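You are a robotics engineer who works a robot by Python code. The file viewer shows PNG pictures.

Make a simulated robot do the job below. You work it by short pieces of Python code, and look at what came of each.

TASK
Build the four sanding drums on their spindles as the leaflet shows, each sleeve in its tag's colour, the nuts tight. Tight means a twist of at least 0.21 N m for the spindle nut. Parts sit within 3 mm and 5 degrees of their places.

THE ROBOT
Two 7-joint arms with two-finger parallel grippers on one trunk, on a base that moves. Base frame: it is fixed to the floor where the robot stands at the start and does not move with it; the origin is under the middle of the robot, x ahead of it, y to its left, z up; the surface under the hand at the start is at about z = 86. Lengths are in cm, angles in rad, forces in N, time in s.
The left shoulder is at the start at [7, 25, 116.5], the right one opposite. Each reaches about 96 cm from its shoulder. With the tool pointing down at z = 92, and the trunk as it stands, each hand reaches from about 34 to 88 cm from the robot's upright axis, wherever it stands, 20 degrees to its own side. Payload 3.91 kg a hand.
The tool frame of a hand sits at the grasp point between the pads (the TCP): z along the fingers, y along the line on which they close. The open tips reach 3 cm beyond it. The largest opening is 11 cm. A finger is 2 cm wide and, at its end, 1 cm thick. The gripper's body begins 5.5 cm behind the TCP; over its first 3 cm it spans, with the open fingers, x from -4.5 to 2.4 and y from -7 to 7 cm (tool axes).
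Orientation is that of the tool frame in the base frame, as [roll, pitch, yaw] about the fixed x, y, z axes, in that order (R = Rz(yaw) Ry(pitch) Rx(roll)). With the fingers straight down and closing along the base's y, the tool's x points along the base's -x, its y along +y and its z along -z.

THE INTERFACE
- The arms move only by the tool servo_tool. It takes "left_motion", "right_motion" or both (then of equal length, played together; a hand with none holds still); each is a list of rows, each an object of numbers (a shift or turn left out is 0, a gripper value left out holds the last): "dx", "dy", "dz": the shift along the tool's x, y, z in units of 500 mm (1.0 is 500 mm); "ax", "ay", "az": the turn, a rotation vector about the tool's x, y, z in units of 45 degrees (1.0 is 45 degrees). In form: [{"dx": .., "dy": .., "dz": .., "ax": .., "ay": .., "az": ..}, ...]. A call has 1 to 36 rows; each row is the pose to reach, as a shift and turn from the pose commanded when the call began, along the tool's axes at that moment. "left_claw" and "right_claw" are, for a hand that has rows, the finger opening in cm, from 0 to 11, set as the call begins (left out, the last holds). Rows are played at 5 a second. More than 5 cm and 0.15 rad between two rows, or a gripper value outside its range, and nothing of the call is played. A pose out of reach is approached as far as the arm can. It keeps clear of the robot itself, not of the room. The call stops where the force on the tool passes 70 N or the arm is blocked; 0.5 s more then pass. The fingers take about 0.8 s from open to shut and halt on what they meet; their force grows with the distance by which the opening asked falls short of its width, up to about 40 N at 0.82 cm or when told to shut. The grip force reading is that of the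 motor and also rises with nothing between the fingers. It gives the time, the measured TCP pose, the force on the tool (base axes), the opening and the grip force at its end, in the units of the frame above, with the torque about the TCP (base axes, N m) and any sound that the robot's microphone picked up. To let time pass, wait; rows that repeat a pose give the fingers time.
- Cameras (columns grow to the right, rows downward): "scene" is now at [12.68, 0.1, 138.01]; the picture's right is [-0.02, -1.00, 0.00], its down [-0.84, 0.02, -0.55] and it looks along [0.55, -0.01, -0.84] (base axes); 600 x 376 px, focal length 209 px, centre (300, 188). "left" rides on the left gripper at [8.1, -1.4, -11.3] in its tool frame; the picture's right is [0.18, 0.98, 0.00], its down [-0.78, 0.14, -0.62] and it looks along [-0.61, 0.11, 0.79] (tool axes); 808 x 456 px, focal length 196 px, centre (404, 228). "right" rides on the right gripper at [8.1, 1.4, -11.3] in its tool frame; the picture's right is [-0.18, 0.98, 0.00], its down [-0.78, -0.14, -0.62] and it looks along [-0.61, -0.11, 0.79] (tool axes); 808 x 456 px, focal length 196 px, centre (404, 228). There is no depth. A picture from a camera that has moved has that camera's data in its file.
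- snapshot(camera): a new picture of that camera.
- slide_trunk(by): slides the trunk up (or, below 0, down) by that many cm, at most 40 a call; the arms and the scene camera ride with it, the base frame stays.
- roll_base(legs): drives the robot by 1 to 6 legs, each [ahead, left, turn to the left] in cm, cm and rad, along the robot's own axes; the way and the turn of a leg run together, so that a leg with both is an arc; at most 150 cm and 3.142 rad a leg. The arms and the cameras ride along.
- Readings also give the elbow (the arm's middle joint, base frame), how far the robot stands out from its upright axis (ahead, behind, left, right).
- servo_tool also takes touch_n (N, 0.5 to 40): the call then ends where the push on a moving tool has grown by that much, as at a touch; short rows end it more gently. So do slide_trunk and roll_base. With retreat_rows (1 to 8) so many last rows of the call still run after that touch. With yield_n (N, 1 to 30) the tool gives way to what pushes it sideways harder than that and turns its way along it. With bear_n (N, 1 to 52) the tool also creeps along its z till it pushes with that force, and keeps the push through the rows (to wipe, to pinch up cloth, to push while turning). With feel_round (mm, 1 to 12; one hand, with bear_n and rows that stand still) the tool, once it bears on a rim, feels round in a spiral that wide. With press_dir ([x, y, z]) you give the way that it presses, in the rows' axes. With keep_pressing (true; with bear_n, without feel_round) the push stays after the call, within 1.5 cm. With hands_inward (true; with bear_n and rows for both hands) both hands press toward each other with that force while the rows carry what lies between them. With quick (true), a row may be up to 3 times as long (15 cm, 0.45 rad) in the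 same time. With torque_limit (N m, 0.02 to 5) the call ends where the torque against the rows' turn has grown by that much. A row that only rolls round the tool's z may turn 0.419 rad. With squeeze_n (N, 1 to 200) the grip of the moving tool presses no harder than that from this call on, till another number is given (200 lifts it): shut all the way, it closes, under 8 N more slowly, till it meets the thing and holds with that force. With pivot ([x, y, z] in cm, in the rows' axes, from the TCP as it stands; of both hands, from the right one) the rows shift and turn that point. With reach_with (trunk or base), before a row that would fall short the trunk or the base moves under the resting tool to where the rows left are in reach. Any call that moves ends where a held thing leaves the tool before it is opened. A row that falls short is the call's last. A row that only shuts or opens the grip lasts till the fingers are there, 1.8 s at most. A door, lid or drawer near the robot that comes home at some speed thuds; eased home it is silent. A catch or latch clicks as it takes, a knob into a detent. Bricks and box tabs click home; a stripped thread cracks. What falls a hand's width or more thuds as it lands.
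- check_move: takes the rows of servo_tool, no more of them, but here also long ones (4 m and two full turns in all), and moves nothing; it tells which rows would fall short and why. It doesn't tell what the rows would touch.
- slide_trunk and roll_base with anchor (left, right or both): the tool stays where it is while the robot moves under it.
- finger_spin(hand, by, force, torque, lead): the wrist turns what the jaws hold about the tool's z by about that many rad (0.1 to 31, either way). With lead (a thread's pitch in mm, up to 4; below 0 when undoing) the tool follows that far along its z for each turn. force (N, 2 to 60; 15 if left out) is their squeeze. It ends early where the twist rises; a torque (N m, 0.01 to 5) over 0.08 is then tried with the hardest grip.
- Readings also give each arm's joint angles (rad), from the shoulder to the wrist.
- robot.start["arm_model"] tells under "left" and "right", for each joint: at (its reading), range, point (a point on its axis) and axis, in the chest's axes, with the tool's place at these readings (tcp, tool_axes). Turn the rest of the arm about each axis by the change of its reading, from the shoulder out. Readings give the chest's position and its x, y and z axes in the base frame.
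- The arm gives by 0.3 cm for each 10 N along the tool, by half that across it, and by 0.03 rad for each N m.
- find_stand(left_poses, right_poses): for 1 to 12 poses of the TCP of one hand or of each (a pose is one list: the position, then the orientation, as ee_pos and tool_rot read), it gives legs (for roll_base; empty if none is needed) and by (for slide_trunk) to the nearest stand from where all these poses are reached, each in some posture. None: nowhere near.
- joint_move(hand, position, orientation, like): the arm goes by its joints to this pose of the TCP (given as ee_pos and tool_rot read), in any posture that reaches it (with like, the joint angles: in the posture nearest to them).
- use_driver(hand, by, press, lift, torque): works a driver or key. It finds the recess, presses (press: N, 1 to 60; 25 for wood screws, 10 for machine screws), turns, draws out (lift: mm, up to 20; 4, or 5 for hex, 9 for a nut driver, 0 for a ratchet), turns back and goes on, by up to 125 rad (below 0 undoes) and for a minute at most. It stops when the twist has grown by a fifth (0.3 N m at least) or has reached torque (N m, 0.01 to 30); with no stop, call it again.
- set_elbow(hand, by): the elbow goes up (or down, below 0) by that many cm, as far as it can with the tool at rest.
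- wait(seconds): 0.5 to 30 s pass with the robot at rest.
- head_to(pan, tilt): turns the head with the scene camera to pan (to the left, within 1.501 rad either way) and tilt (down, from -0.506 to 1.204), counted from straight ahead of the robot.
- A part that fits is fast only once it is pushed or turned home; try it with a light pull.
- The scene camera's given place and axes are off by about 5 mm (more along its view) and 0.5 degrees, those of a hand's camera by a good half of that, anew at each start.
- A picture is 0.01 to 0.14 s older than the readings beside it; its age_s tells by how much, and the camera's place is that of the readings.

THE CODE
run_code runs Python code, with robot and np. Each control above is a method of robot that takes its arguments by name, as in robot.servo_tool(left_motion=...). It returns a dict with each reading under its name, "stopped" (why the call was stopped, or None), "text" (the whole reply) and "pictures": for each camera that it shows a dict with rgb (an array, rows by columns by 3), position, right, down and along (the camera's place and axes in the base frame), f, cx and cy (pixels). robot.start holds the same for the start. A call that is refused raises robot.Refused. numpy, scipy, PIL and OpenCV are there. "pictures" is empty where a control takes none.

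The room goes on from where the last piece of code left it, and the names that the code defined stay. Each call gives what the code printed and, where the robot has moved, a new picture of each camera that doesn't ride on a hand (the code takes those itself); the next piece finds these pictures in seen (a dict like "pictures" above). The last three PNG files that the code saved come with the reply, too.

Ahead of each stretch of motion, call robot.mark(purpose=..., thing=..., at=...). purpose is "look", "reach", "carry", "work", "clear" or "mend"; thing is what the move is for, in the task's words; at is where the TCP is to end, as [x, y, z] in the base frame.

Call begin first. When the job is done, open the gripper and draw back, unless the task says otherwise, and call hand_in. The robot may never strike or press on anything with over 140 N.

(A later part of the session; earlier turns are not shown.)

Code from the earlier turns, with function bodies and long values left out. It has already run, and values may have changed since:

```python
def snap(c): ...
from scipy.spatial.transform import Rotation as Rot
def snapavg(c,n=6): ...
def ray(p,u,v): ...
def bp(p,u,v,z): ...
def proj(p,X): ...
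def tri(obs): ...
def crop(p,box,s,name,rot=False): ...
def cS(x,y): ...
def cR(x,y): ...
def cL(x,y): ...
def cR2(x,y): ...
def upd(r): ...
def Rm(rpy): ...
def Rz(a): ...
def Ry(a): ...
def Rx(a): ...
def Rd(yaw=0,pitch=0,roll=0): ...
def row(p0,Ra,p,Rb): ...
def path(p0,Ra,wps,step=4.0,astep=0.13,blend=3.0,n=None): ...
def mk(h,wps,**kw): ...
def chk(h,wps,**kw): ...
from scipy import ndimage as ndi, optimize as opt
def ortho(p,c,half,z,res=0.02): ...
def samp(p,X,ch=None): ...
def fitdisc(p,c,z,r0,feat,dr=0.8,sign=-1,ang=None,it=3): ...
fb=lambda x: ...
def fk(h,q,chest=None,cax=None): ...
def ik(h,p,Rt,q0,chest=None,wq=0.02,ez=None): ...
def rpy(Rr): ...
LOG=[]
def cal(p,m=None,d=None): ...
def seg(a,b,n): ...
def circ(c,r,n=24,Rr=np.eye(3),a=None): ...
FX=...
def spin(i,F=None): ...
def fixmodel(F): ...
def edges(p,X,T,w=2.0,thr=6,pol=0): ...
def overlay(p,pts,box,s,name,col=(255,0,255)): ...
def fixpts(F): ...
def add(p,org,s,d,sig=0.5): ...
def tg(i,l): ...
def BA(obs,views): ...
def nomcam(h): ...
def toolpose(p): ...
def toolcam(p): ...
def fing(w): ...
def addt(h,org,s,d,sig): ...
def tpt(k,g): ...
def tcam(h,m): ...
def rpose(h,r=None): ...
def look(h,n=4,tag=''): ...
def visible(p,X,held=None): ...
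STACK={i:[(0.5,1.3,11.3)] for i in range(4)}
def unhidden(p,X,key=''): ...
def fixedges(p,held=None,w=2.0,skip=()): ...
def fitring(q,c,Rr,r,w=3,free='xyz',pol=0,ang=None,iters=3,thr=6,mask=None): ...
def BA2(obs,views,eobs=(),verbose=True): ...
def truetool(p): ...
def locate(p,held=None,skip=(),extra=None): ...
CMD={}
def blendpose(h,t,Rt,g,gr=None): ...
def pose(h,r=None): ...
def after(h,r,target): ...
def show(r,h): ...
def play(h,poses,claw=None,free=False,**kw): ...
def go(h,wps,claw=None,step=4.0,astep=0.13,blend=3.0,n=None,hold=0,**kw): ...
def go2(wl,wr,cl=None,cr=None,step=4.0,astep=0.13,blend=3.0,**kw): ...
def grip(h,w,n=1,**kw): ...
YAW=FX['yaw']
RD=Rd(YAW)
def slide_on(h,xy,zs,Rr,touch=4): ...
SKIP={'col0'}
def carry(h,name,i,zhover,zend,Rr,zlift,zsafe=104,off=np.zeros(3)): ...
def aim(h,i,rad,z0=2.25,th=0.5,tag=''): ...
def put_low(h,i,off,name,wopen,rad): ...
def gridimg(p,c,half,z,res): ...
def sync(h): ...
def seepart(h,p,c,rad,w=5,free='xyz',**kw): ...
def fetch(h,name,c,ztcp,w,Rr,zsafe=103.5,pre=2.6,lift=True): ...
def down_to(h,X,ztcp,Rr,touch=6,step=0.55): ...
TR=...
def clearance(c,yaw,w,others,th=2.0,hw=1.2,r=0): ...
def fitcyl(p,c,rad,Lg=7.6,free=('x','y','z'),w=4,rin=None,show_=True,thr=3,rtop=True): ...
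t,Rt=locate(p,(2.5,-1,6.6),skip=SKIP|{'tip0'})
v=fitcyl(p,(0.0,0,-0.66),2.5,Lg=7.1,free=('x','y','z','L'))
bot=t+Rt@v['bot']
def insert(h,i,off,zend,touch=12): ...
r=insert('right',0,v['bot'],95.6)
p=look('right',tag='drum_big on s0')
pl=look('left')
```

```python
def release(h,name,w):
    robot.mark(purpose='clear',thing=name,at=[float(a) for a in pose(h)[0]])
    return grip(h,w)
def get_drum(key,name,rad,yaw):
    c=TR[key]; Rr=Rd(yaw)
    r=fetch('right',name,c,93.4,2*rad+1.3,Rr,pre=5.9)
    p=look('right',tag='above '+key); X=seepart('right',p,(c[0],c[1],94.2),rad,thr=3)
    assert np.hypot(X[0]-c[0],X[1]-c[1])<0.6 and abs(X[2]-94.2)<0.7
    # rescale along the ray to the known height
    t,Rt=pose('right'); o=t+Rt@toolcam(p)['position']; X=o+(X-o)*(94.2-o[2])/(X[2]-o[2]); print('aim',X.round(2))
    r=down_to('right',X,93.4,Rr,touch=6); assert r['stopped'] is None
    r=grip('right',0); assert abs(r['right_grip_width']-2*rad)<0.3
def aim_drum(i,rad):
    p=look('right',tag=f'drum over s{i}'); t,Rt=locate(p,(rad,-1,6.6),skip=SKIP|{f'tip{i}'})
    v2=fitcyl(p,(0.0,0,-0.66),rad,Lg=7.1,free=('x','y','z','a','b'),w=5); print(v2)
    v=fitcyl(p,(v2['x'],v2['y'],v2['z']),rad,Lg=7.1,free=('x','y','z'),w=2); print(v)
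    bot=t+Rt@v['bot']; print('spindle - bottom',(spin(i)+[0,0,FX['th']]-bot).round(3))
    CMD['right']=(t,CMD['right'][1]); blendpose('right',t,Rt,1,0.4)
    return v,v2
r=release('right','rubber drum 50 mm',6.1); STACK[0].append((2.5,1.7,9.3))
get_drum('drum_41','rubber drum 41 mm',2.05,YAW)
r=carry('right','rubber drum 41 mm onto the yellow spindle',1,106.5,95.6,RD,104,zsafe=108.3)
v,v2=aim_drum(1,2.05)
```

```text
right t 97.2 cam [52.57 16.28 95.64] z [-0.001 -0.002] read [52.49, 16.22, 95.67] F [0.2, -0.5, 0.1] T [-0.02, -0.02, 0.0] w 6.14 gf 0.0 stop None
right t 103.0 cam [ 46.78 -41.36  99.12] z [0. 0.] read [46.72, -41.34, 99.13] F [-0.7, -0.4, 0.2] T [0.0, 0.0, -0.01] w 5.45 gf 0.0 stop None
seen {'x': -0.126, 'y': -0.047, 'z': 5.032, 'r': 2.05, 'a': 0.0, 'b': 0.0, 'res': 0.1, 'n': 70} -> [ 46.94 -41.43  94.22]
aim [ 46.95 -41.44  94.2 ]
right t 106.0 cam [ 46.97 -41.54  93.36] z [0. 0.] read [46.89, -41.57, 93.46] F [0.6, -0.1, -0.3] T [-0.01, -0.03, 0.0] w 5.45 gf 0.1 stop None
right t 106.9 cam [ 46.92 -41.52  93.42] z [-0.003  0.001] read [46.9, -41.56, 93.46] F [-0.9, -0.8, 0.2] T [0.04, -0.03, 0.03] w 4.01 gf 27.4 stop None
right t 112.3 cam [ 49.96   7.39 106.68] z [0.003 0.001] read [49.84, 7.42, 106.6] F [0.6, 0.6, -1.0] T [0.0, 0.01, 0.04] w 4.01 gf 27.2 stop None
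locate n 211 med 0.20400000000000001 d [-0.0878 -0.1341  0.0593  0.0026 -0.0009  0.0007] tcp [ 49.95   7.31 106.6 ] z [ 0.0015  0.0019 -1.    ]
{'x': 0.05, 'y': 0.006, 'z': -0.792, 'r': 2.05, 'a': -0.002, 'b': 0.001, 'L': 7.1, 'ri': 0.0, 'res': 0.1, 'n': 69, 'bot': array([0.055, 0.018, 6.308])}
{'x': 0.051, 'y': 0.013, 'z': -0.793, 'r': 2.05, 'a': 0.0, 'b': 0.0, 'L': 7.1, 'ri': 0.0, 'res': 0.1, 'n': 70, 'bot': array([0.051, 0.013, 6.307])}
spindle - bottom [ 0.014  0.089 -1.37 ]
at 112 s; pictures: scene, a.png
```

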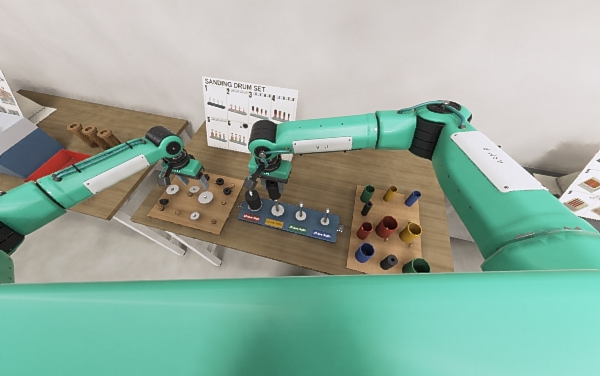

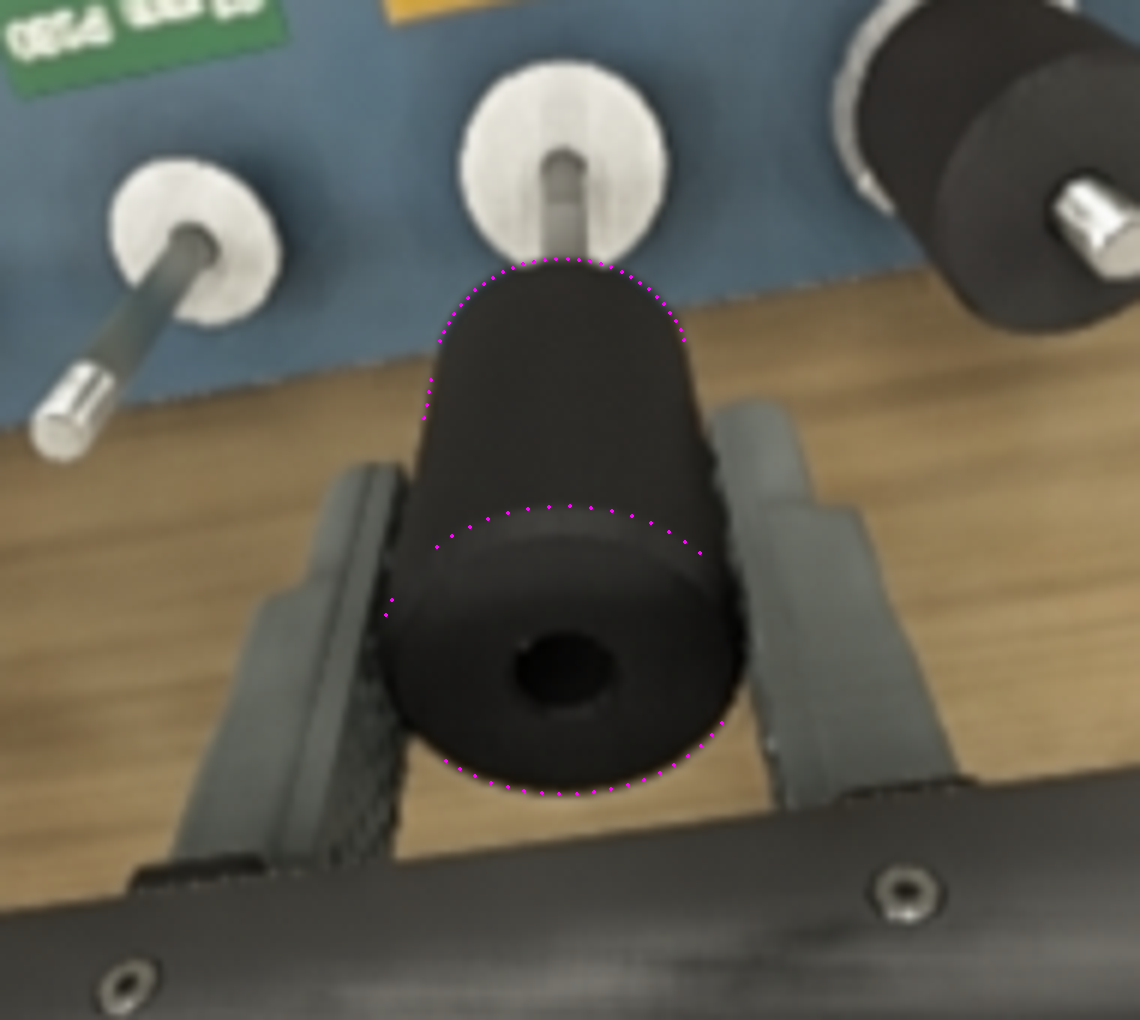

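```python
r=insert('right',1,v['bot'],95.6+v['bot'][2]-6.47)
p=look('right',tag='drum41 on s1'); crop(p,(250,60,560,290),4,'a.png')
t,Rt=locate(p,(2.05,-1,6.6),skip=SKIP|{'tip1'}); print('bottom z',(t+Rt@v['bot']).round(2))
chk('right',[((49.9,7.4,104.2),RD),((33,-23,103),RD),((29.2,-29.4,101.5),RD),((29.2,-29.4,93.4),RD),((29.2,-29.4,103),RD),((33,-23.5,106),RD),((36,-19,108.3),RD),((47.4,-1.4,108.3),RD)])
```

```text
right t 118.1 cam [49.97  7.49 95.49] z [-0.    -0.001] read [49.89, 7.46, 95.56] F [-0.6, -0.8, 7.2] T [-0.04, 0.1, 0.02] w 4.01 gf 27.7 stop None
locate n 176 med 0.196 d [-0.0995  0.042  -0.0602 -0.0013 -0.0007  0.001 ] tcp [50.01  7.41 95.5 ] z [ 0.0003 -0.0014 -1.    ]
bottom z [49.97  7.43 89.19]
every row is in reach
at 118 s; pictures: scene, a.png
```

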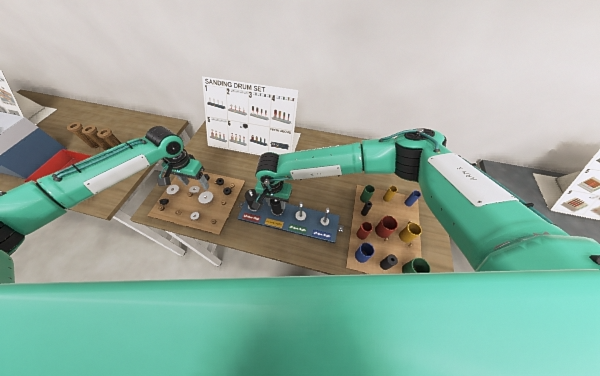

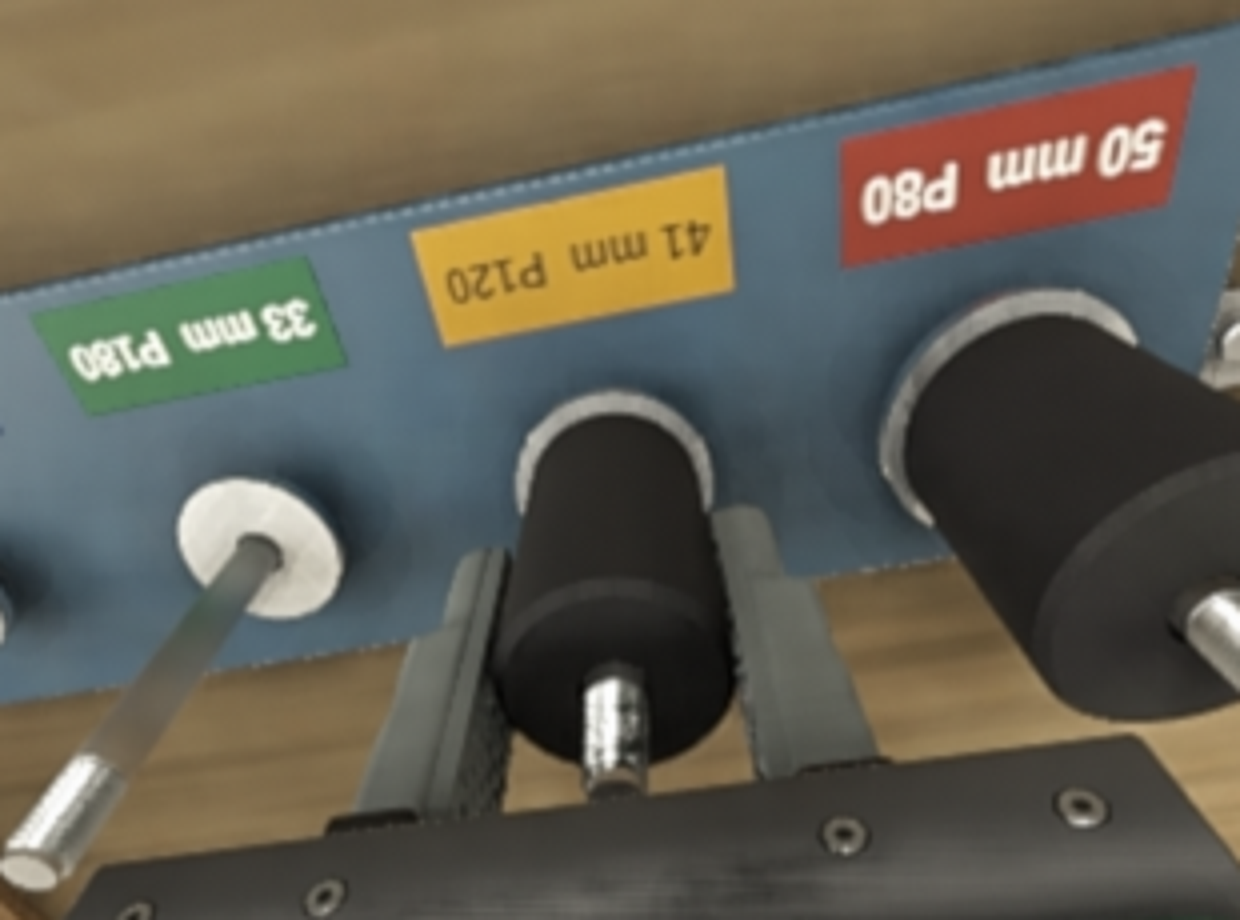

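```python
r=release('right','rubber drum 41 mm',5.2); STACK[1].append((2.05,1.7,9.3))
get_drum('drum33','rubber drum 33 mm',1.65,YAW)
p0,Ra=pose('right'); sp=spin(2)
robot.mark(purpose='carry',thing='rubber drum 33 mm onto the green spindle',at=[sp[0],sp[1],95.5])
r=go('right',[((p0[0],p0[1],103.8),RD),((35,-20.5,108.3),RD),((46.1,-3.5,108.3),RD),((sp[0],sp[1],106.4),RD)],step=3.2,blend=1.5)
v,v2=aim_drum(2,1.65)
```

```text
right t 119.1 cam [50.    7.52 95.49] z [-0.001 -0.001] read [49.92, 7.49, 95.56] F [-0.5, 0.7, -0.1] T [0.02, 0.01, 0.02] w 5.2 gf 0.0 stop None
right t 123.9 cam [ 29.13 -29.32  98.95] z [-0.001 -0.001] read [29.07, -29.36, 98.96] F [0.1, -0.3, 0.5] T [-0.01, -0.01, -0.02] w 4.62 gf 0.2 stop None
seen {'x': -0.08, 'y': -0.034, 'z': 4.801, 'r': 1.65, 'a': 0.0, 'b': 0.0, 'res': 0.09, 'n': 69} -> [ 29.26 -29.43  94.41]
aim [ 29.36 -29.48  94.2 ]
right t 127.0 cam [ 29.51 -29.46  93.16] z [-0.002 -0.001] read [29.42, -29.51, 93.12] F [-0.7, 0.2, 0.4] T [-0.03, -0.02, 0.0] w 4.62 gf 0.1 stop None
right t 128.0 cam [ 29.5  -29.45  93.2 ] z [-0.    -0.002] read [29.41, -29.5, 93.16] F [0.0, -1.8, 1.4] T [-0.03, 0.06, 0.01] w 3.25 gf 26.3 stop None
right t 132.2 cam [ 47.32  -1.37 106.31] z [ 0.002 -0.003] read [47.28, -1.36, 106.33] F [0.4, -0.3, -1.1] T [-0.01, -0.03, -0.01] w 3.25 gf 27.1 stop None
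locate n 212 med 0.196 d [-0.1619  0.0128  0.0497  0.0018 -0.0005 -0.    ] tcp [ 47.3   -1.55 106.25] z [ 0.0005 -0.0024 -1.    ]
{'x': 0.206, 'y': -0.011, 'z': -0.873, 'r': 1.65, 'a': -0.004, 'b': 0.002, 'L': 7.1, 'ri': 0.0, 'res': 0.09, 'n': 68, 'bot': array([0.218, 0.019, 6.227])}
{'x': 0.221, 'y': 0.01, 'z': -0.889, 'r': 1.65, 'a': 0.0, 'b': 0.0, 'L': 7.1, 'ri': 0.0, 'res': 0.1, 'n': 68, 'bot': array([0.221, 0.01 , 6.211])}
spindle - bottom [ 0.358  0.079 -1.112]
at 132 s; pictures: scene, a.png
```

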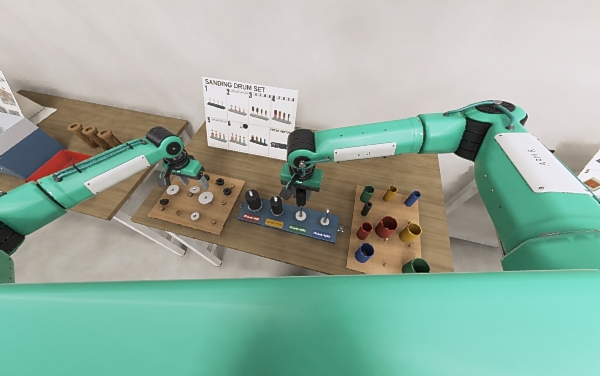

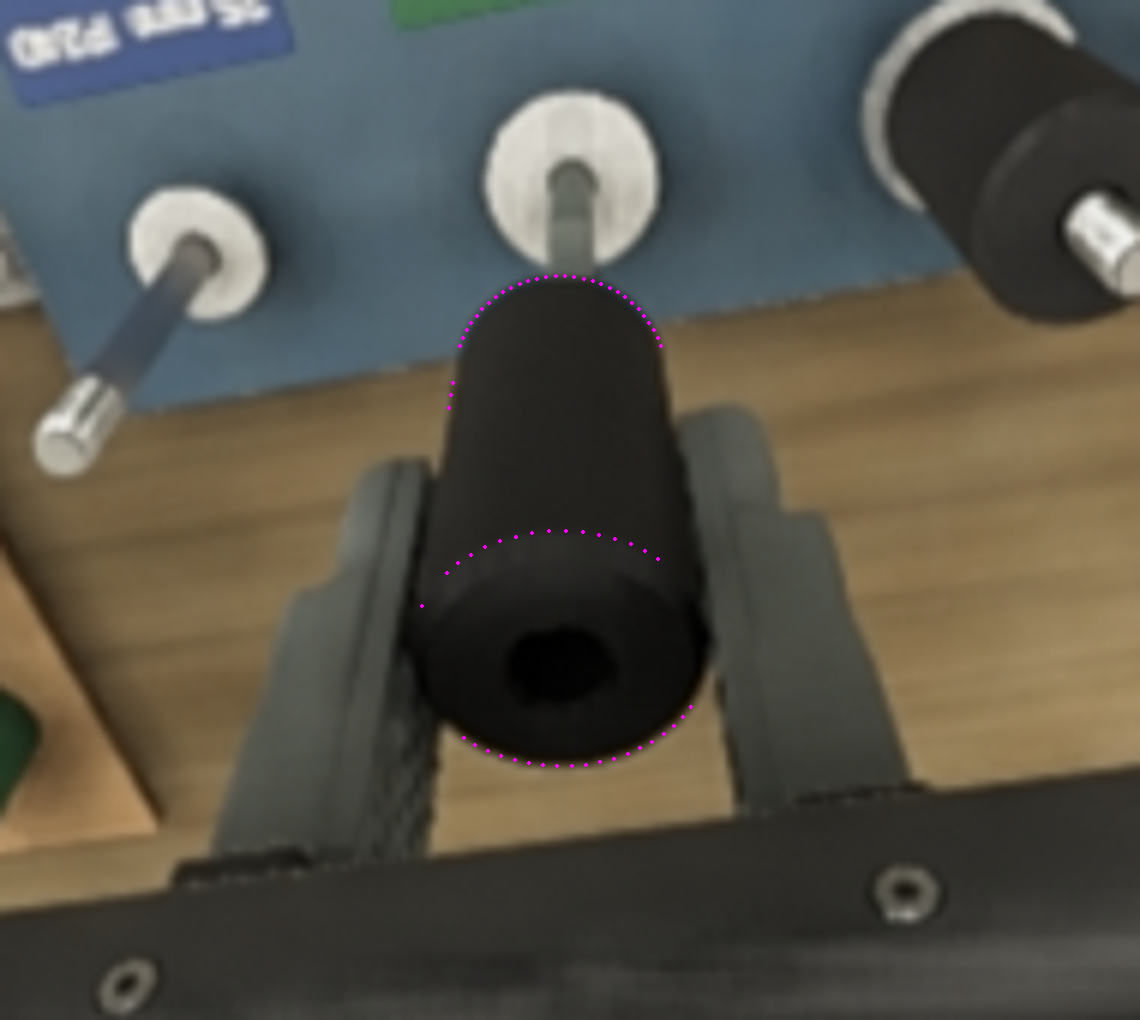

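```python
def seat_drum(i,rad,v):
    r=insert('right',i,v['bot'],95.6+v['bot'][2]-6.47)
    p=look('right',tag=f'drum on s{i}'); crop(p,(250,60,560,290),3,'b.png')
    t,Rt=locate(p,(rad,-1,6.6),skip=SKIP|{f'tip{i}'}); b=(t+Rt@v['bot']); print('bottom',b.round(2))
    assert b[2]<89.35 and r['right_contact_force'][2]>2
    CMD['right']=(t-[0,0,0.03*r['right_contact_force'][2]],CMD['right'][1])
def get_drum(key,name,rad,yaw):
    c=TR[key]; Rr=Rd(yaw)
    r=fetch('right',name,c,93.4,2*rad+1.3,Rr,pre=5.9)
    p=look('right',tag='above '+key); X=seepart('right',p,(c[0],c[1],94.2),rad,thr=3)
    assert np.hypot(X[0]-c[0],X[1]-c[1])<0.6 and abs(X[2]-94.2)<0.7
    r=down_to('right',X,X[2]-0.8,Rr,touch=6); assert r['stopped'] is None
    r=grip('right',0); assert abs(r['right_grip_width']-2*rad)<0.3
seat_drum(2,1.65,v)
r=release('right','rubber drum 33 mm',4.4); STACK[2].append((1.65,1.7,9.3))
get_drum('drum_small','rubber drum 25 mm',1.25,YAW)
r=carry('right','rubber drum 25 mm onto the blue spindle',3,106.4,95.6,RD,104.5,zsafe=108.0)
v,v2=aim_drum(3,1.25)
```

```text
right t 134.9 cam [ 47.75  -1.36 103.2 ] z [ 0.001 -0.004] read [47.71, -1.44, 103.19] F [-0.7, -0.1, 0.6] T [-0.03, 0.0, 0.02] w 3.25 gf 27.2 stop stopped in row 11 (right hand): the force on the tool changed by as much as was asked; the commanded pose now lies on the row's line, as far along as the tool got
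    ["stopped in row 11 (right hand): the force on the tool changed by as much as was asked; the commanded pose now lies on the row's line, as far along as the tool got"]
locate n 213 med 0.196 d [-0.1361  0.039   0.007   0.0015 -0.0004 -0.0012] tcp [ 47.74  -1.42 103.22] z [-0.0008 -0.0042 -1.    ]
bottom [47.52 -1.37 97.01]
Traceback (most recent call last):
  File "code46", line 15, in <module>
    seat_drum(2,1.65,v)
    ~~~~~~~~~^^^^^^^^^^
  File "code46", line 6, in seat_drum
    assert b[2]<89.35 and r['right_contact_force'][2]>2
           ^^^^^^^^^^^^^^^^^^^^^^^^^^^^^^^^^^^^^^^^^^^^
AssertionError
at 135 s; pictures: scene, b.png
```

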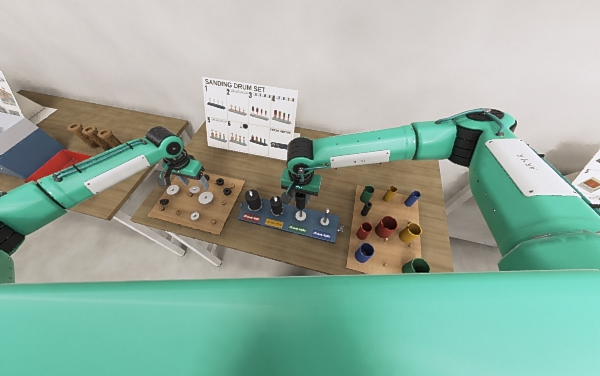

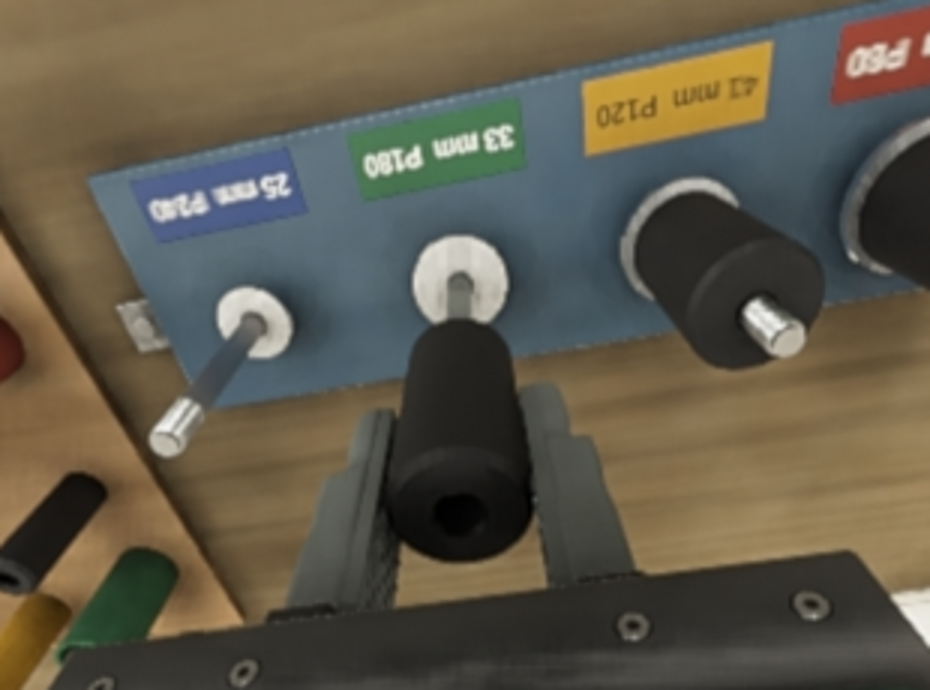

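```python
v,v2=aim_drum(2,1.65)
def insert(h,i,off,zend,touch=12,bias=(0,0)):
    tgt=spin(i)-RD@off+[bias[0],bias[1],0]; z=pose(h)[0][2]
    zs=[z-0.25,z-0.5,z-0.8,z-1.1,z-1.5]; zs=[a for a in zs if a>zend+1.0]+list(np.arange(z-2.0,zend+1.0,-0.5))+[a for a in [zend+0.7,zend+0.4,zend+0.2,zend,zend-0.15,zend-0.3] if a<z]
    return slide_on(h,tgt,zs,RD,touch=touch)
seat_drum(2,1.65,v)
```

```text
locate n 211 med 0.192 d [-0.1481  0.0295  0.0056  0.0012 -0.0001 -0.0009] tcp [ 47.73  -1.42 103.22] z [-0.0004 -0.004  -1.    ]
{'x': 0.211, 'y': -0.007, 'z': -0.882, 'r': 1.65, 'a': -0.004, 'b': 0.001, 'L': 7.1, 'ri': 0.0, 'res': 0.09, 'n': 69, 'bot': array([0.22 , 0.02 , 6.218])}
{'x': 0.223, 'y': 0.01, 'z': -0.896, 'r': 1.65, 'a': 0.0, 'b': 0.0, 'L': 7.1, 'ri': 0.0, 'res': 0.1, 'n': 70, 'bot': array([0.223, 0.01 , 6.204])}
spindle - bottom [-0.07  -0.036  1.916]
right t 139.4 cam [47.65 -1.35 95.32] z [0.003 0.002] read [47.59, -1.36, 95.29] F [2.9, -4.9, 8.4] T [-0.07, 0.04, 0.01] w 3.25 gf 26.3 stop None
locate n 165 med 0.188 d [-0.1315  0.0492  0.0233  0.0006 -0.0002 -0.0011] tcp [47.7  -1.49 95.36] z [ 0.0017  0.0017 -1.    ]
bottom [47.49 -1.41 89.15]
at 139 s; pictures: scene, a.png, b.png
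```

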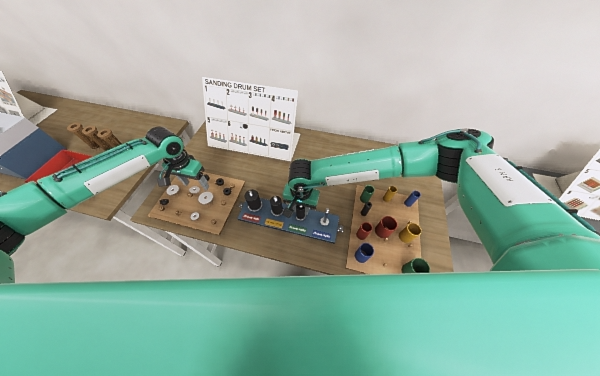

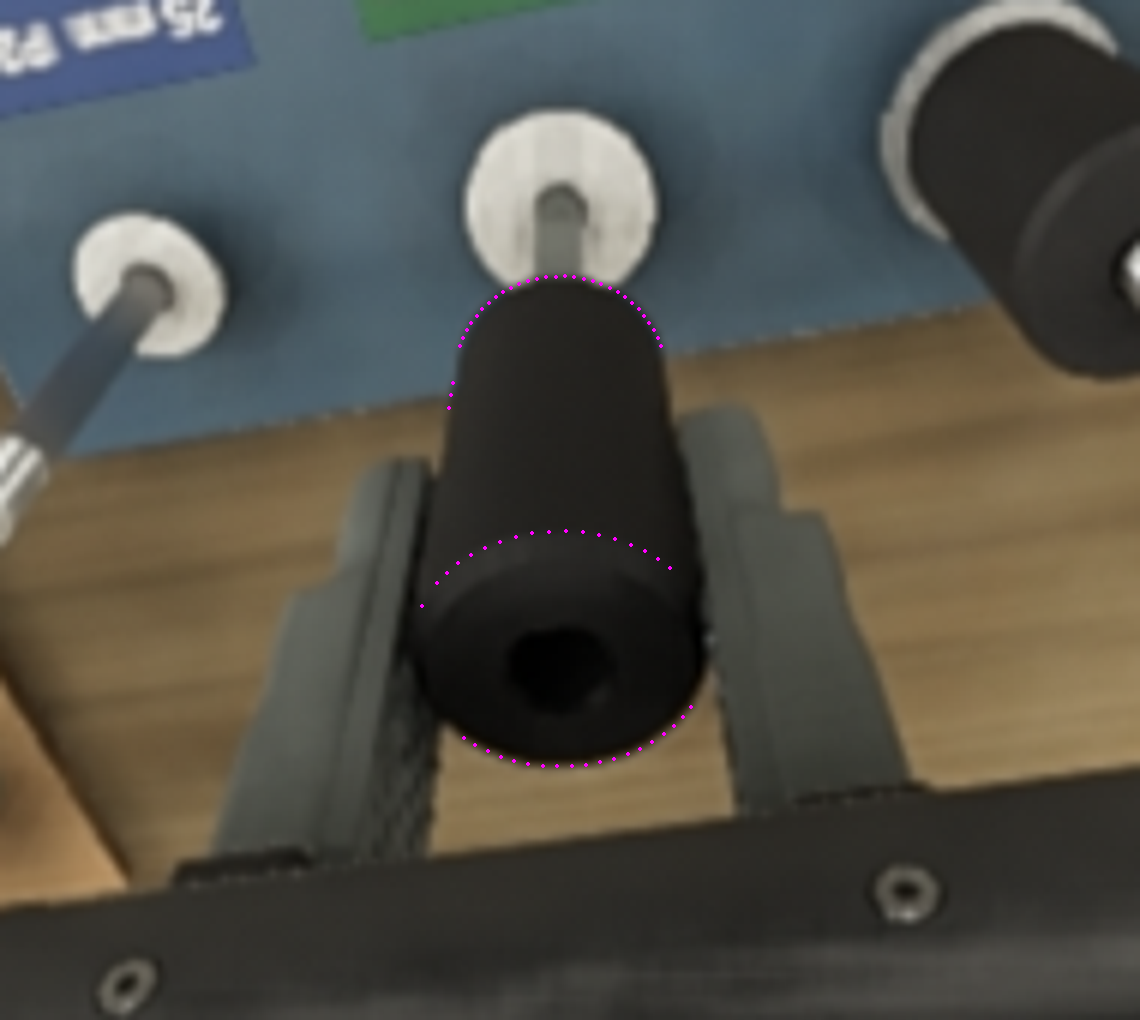

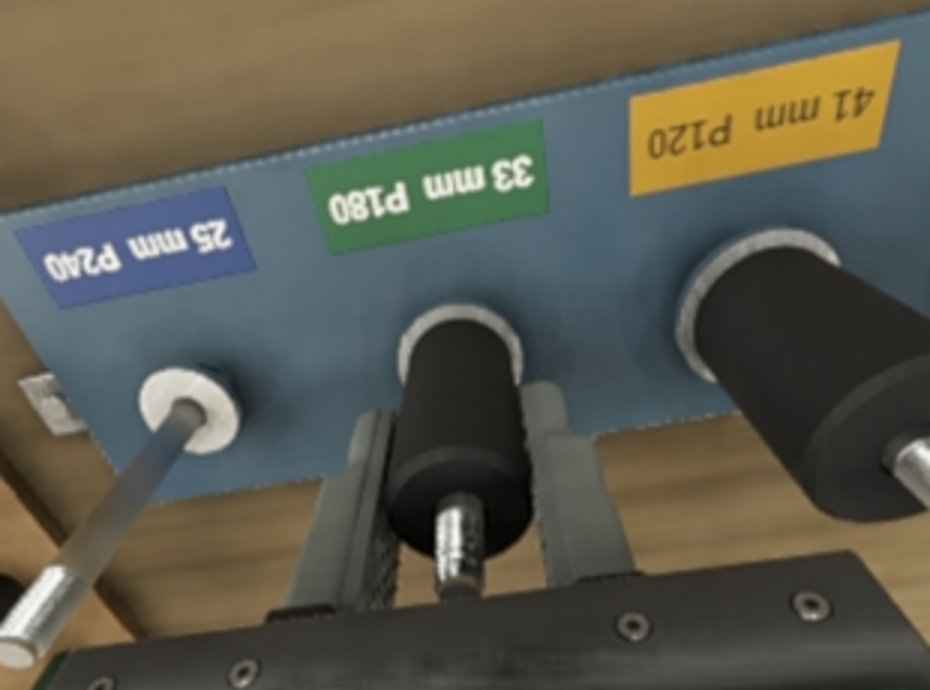

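```python
r=release('right','rubber drum 33 mm',4.4); STACK[2].append((1.65,1.7,9.3))
get_drum('drum_small','rubber drum 25 mm',1.25,YAW)
r=carry('right','rubber drum 25 mm onto the blue spindle',3,106.4,95.6,RD,104.5,zsafe=108.0)
v,v2=aim_drum(3,1.25)
```

```text
right t 140.8 cam [47.64 -1.34 95.35] z [0.001 0.002] read [47.58, -1.35, 95.32] F [0.4, 0.6, 0.3] T [0.0, 0.0, 0.0] w 4.44 gf 0.1 stop None
right t 144.6 cam [ 48.71 -26.13  99.1 ] z [-0.     0.002] read [48.65, -26.11, 99.12] F [-0.1, -0.7, -0.2] T [0.0, 0.0, 0.02] w 3.82 gf 0.1 stop None
seen {'x': -0.066, 'y': 0.032, 'z': 4.982, 'r': 1.25, 'a': 0.0, 'b': 0.0, 'res': 0.1, 'n': 70} -> [ 48.81 -26.09  94.27]
right t 147.7 cam [ 48.9  -25.93  93.27] z [-0.001  0.001] read [48.92, -25.93, 93.33] F [-0.7, -0.5, 0.1] T [-0.01, -0.03, -0.01] w 3.82 gf 0.1 stop None
right t 148.7 cam [ 48.93 -25.93  93.29] z [ 0.004 -0.003] read [48.93, -25.9, 93.37] F [0.4, -0.6, 0.1] T [-0.07, 0.02, -0.02] w 2.42 gf 26.8 stop None
right t 151.5 cam [ 44.97 -10.15 106.38] z [0.003 0.008] read [44.9, -10.09, 106.44] F [-0.7, 0.1, -0.3] T [0.0, 0.0, -0.01] w 2.42 gf 26.9 stop None
locate n 204 med 0.15200000000000002 d [-0.1039 -0.0104 -0.094  -0.0009 -0.0005 -0.0008] tcp [ 44.94 -10.28 106.39] z [ 0.0027  0.0074 -1.    ]
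code40:12: RuntimeWarning: invalid value encountered in arccos
  oo=Q.T@(o-c); a0=np.arctan2(oo[1],oo[0]); da=np.arccos(d['r']/np.hypot(oo[0],oo[1]))
{'x': -0.083, 'y': 0.002, 'z': -0.787, 'r': 1.25, 'a': 0.0, 'b': -0.001, 'L': 7.1, 'ri': 0.0, 'res': 0.1, 'n': 65, 'bot': array([-0.09 ,  0.002,  6.313])}
{'x': -0.093, 'y': 0.002, 'z': -0.776, 'r': 1.25, 'a': 0.0, 'b': 0.0, 'L': 7.1, 'ri': 0.0, 'res': 0.1, 'n': 64, 'bot': array([-0.093,  0.002,  6.324])}
spindle - bottom [-0.086 -0.013 -1.14 ]
at 152 s; pictures: scene, a.png
```

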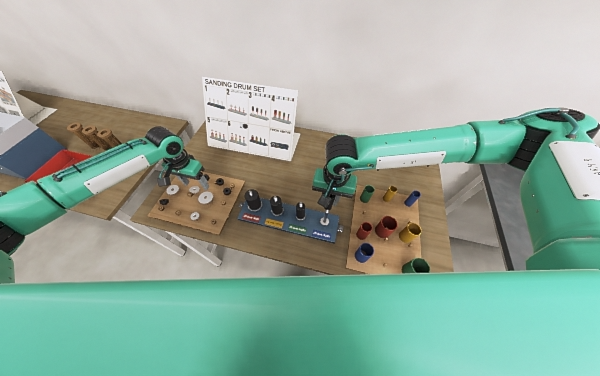

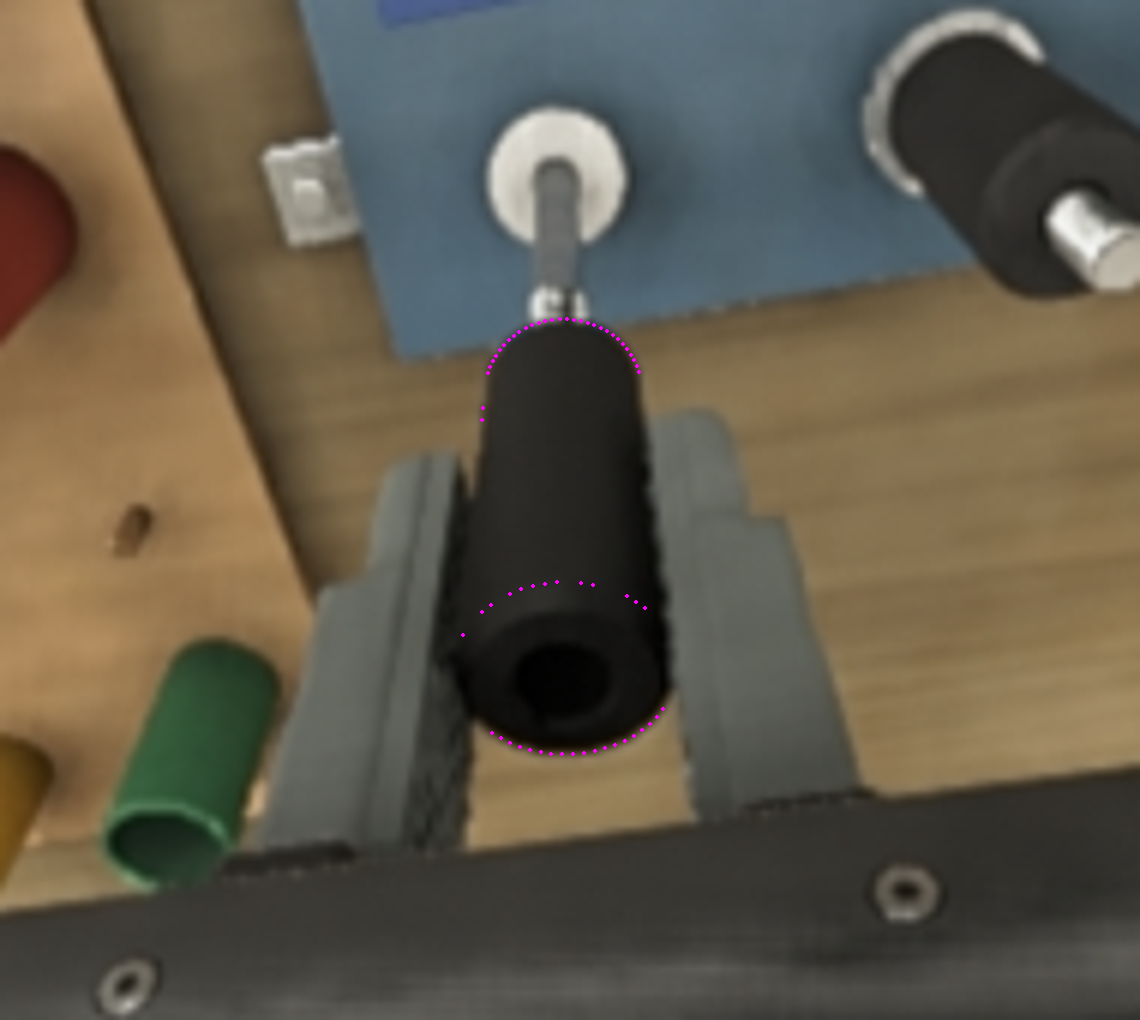

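```python
def insert(h,i,off,zend,touch=12,bias=(0,0)):
    Rt=truetool(LOG[-1])[1] if LOG[-1]['cam']==h and 'd' in LOG[-1] else CMD[h][1]
    Ract=RD@CMD[h][1].T@Rt
    tgt=spin(i)-Ract@off+[bias[0],bias[1],0]; z=pose(h)[0][2]
    zs=[z-0.25,z-0.5,z-0.8,z-1.1,z-1.5]; zs=[a for a in zs if a>zend+1.0]+list(np.arange(z-2.0,zend+1.0,-0.5))+[a for a in [zend+0.7,zend+0.4,zend+0.2,zend,zend-0.15,zend-0.3] if a<z]
    return slide_on(h,tgt,zs,RD,touch=touch)
seat_drum(3,1.25,v)
```

```text
right t 157.2 cam [ 44.89 -10.19  95.37] z [ 0.001 -0.003] read [44.81, -10.25, 95.42] F [2.9, 0.9, 7.3] T [0.01, 0.05, 0.01] w 2.42 gf 27.5 stop None
locate n 156 med 0.2 d [-0.1694  0.0752 -0.0355 -0.0006  0.0002  0.001 ] tcp [ 44.95 -10.3   95.4 ] z [ 0.0019 -0.0031 -1.    ]
bottom [ 45.05 -10.34  89.08]
at 157 s; pictures: scene, b.png
```

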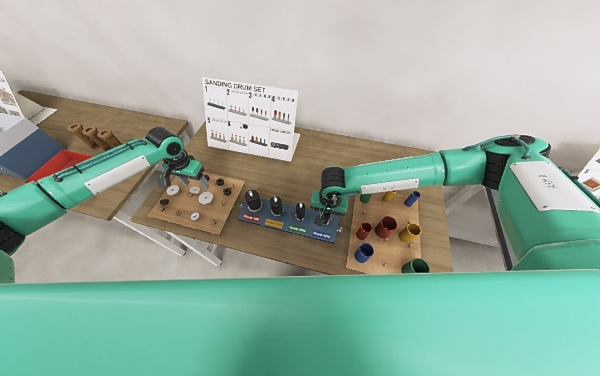

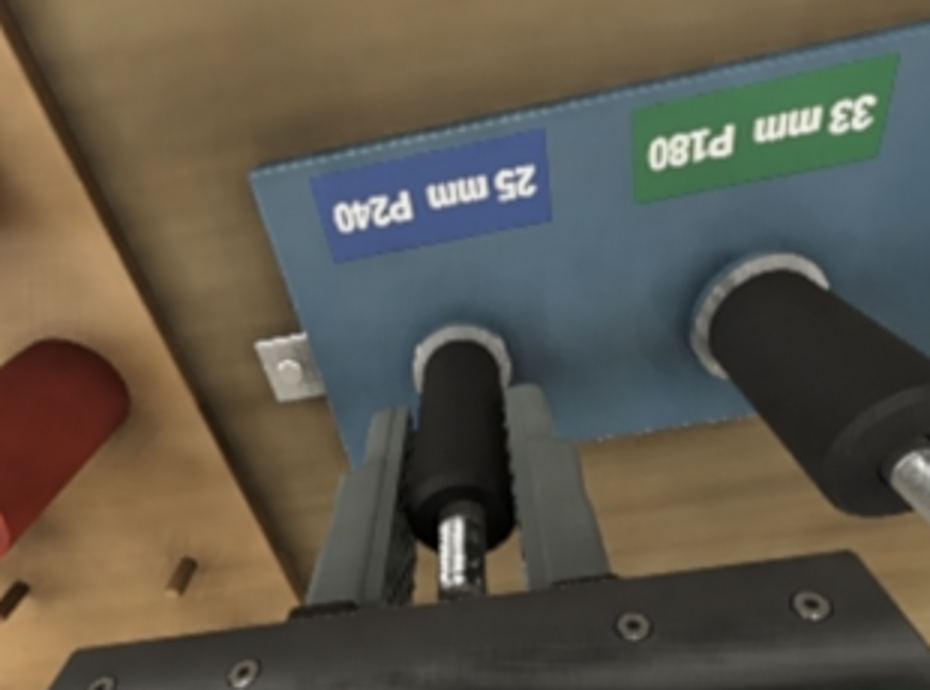

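```python
r=release('right','rubber drum 25 mm',3.6); STACK[3].append((1.25,1.7,9.3))
c=TR['red_b']
r=fetch('right','red sleeve 50 mm',c,93.4,7.0,Rd(-60),pre=5.9)
p=look('right',tag='above red_b')
t,Rt=pose('right'); tc=toolcam(p); c0=Rt.T@(np.array([c[0],c[1],94.4])-t); print(c0)
print(fitring(tc,c0,np.eye(3),2.55,free='xyr',w=3,pol=0))
print(fitring(tc,c0,np.eye(3),2.85,free='xyr',w=1.5,pol=0))
crop(p,(320,100,490,250),8,'a.png')
```

```text
right t 158.8 cam [ 44.89 -10.25  95.39] z [ 0.001 -0.003] read [44.84, -10.31, 95.41] F [0.2, -0.8, -0.2] T [-0.01, 0.03, 0.02] w 3.61 gf 0.0 stop None
right t 162.8 cam [ 41.54 -31.57  99.09] z [-0.002  0.002] read [41.44, -31.56, 99.19] F [0.2, 0.0, 0.2] T [-0.01, 0.0, 0.0] w 7.01 gf 0.1 stop None
[ 0.00023929 -0.03142595  4.84808292]
{'x': -0.104, 'y': -0.192, 'z': 4.848, 'r': 2.523, 'a': 0.0, 'b': 0.0, 'res': 0.09, 'n': 70}
{'x': 0.191, 'y': 0.065, 'z': 4.848, 'r': 2.881, 'a': 0.0, 'b': 0.0, 'res': 0.25, 'n': 39}
at 163 s; pictures: scene, a.png
```

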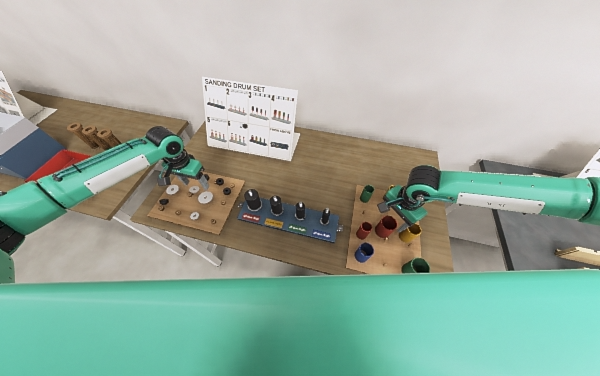

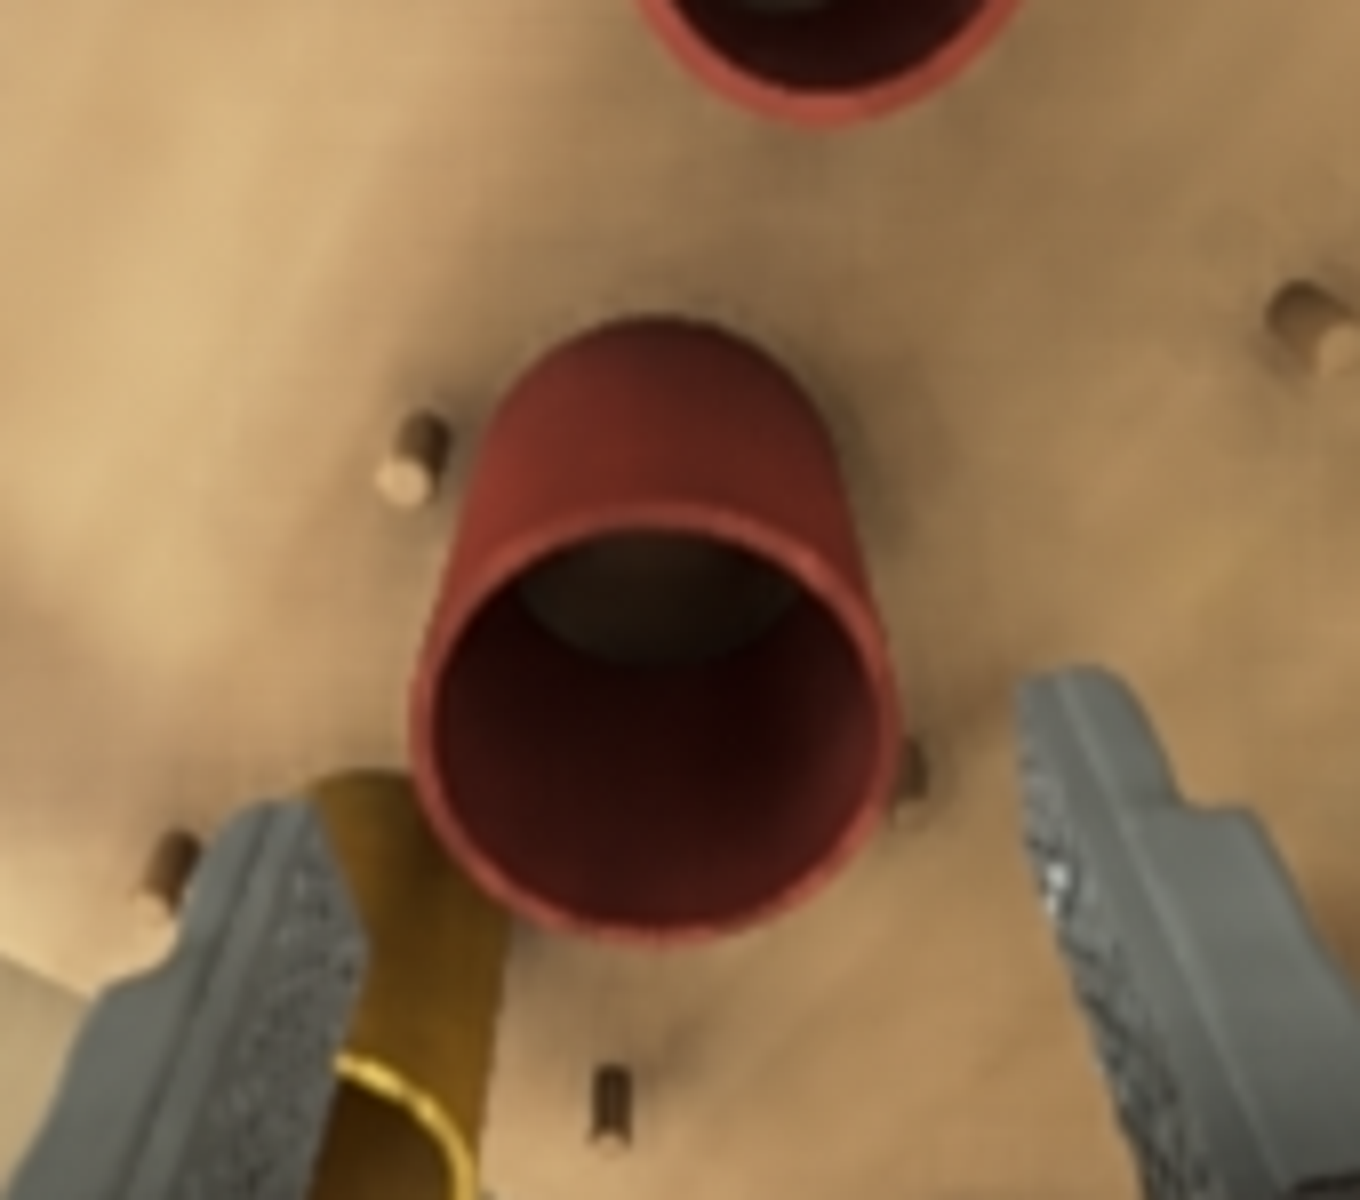

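```python
X=t+Rt@np.array([-0.03,-0.18,4.76]); print(X)
r=down_to('right',X,X[2]-1.0,Rd(-60),touch=5); assert r['stopped'] is None
r=grip('right',0,squeeze_n=20)
p=look('right',tag='red_b gripped')
print(fitring(toolcam(p),(0,0,-1.0),np.eye(3),2.54,free='xyz',w=5))
for ro in (2.75,2.8):
    print(fitcyl(p,(0,0,-1.0),ro,Lg=7.4,free=('x','y','z','L','ri'),rin=2.54,rtop=False,w=3))
```

```text
[ 41.30643525 -31.72046478  94.48807463]
right t 165.8 cam [ 41.23 -31.67  93.3 ] z [-0.     0.001] read [41.16, -31.68, 93.27] F [-1.0, -0.4, -0.3] T [0.02, 0.03, 0.0] w 7.01 gf 0.0 stop None
right t 167.0 cam [ 41.21 -31.71  93.4 ] z [-0.003  0.002] read [41.17, -31.75, 93.39] F [0.2, 0.2, 0.1] T [0.02, 0.0, 0.02] w 5.45 gf 17.6 stop None
{'x': -0.185, 'y': -0.011, 'z': -0.89, 'r': 2.54, 'a': 0.0, 'b': 0.0, 'res': 0.09, 'n': 55}
{'x': -0.111, 'y': 0.006, 'z': -0.982, 'r': 2.75, 'a': 0.0, 'b': 0.0, 'L': 7.436, 'ri': 2.517, 'res': 0.1, 'n': 87, 'bot': array([-0.111,  0.006,  6.454])}
{'x': -0.276, 'y': -0.022, 'z': -0.782, 'r': 2.8, 'a': 0.0, 'b': 0.0, 'L': 7.603, 'ri': 2.567, 'res': 0.09, 'n': 80, 'bot': array([-0.276, -0.022,  6.821])}
at 167 s; pictures: scene, a.png
```

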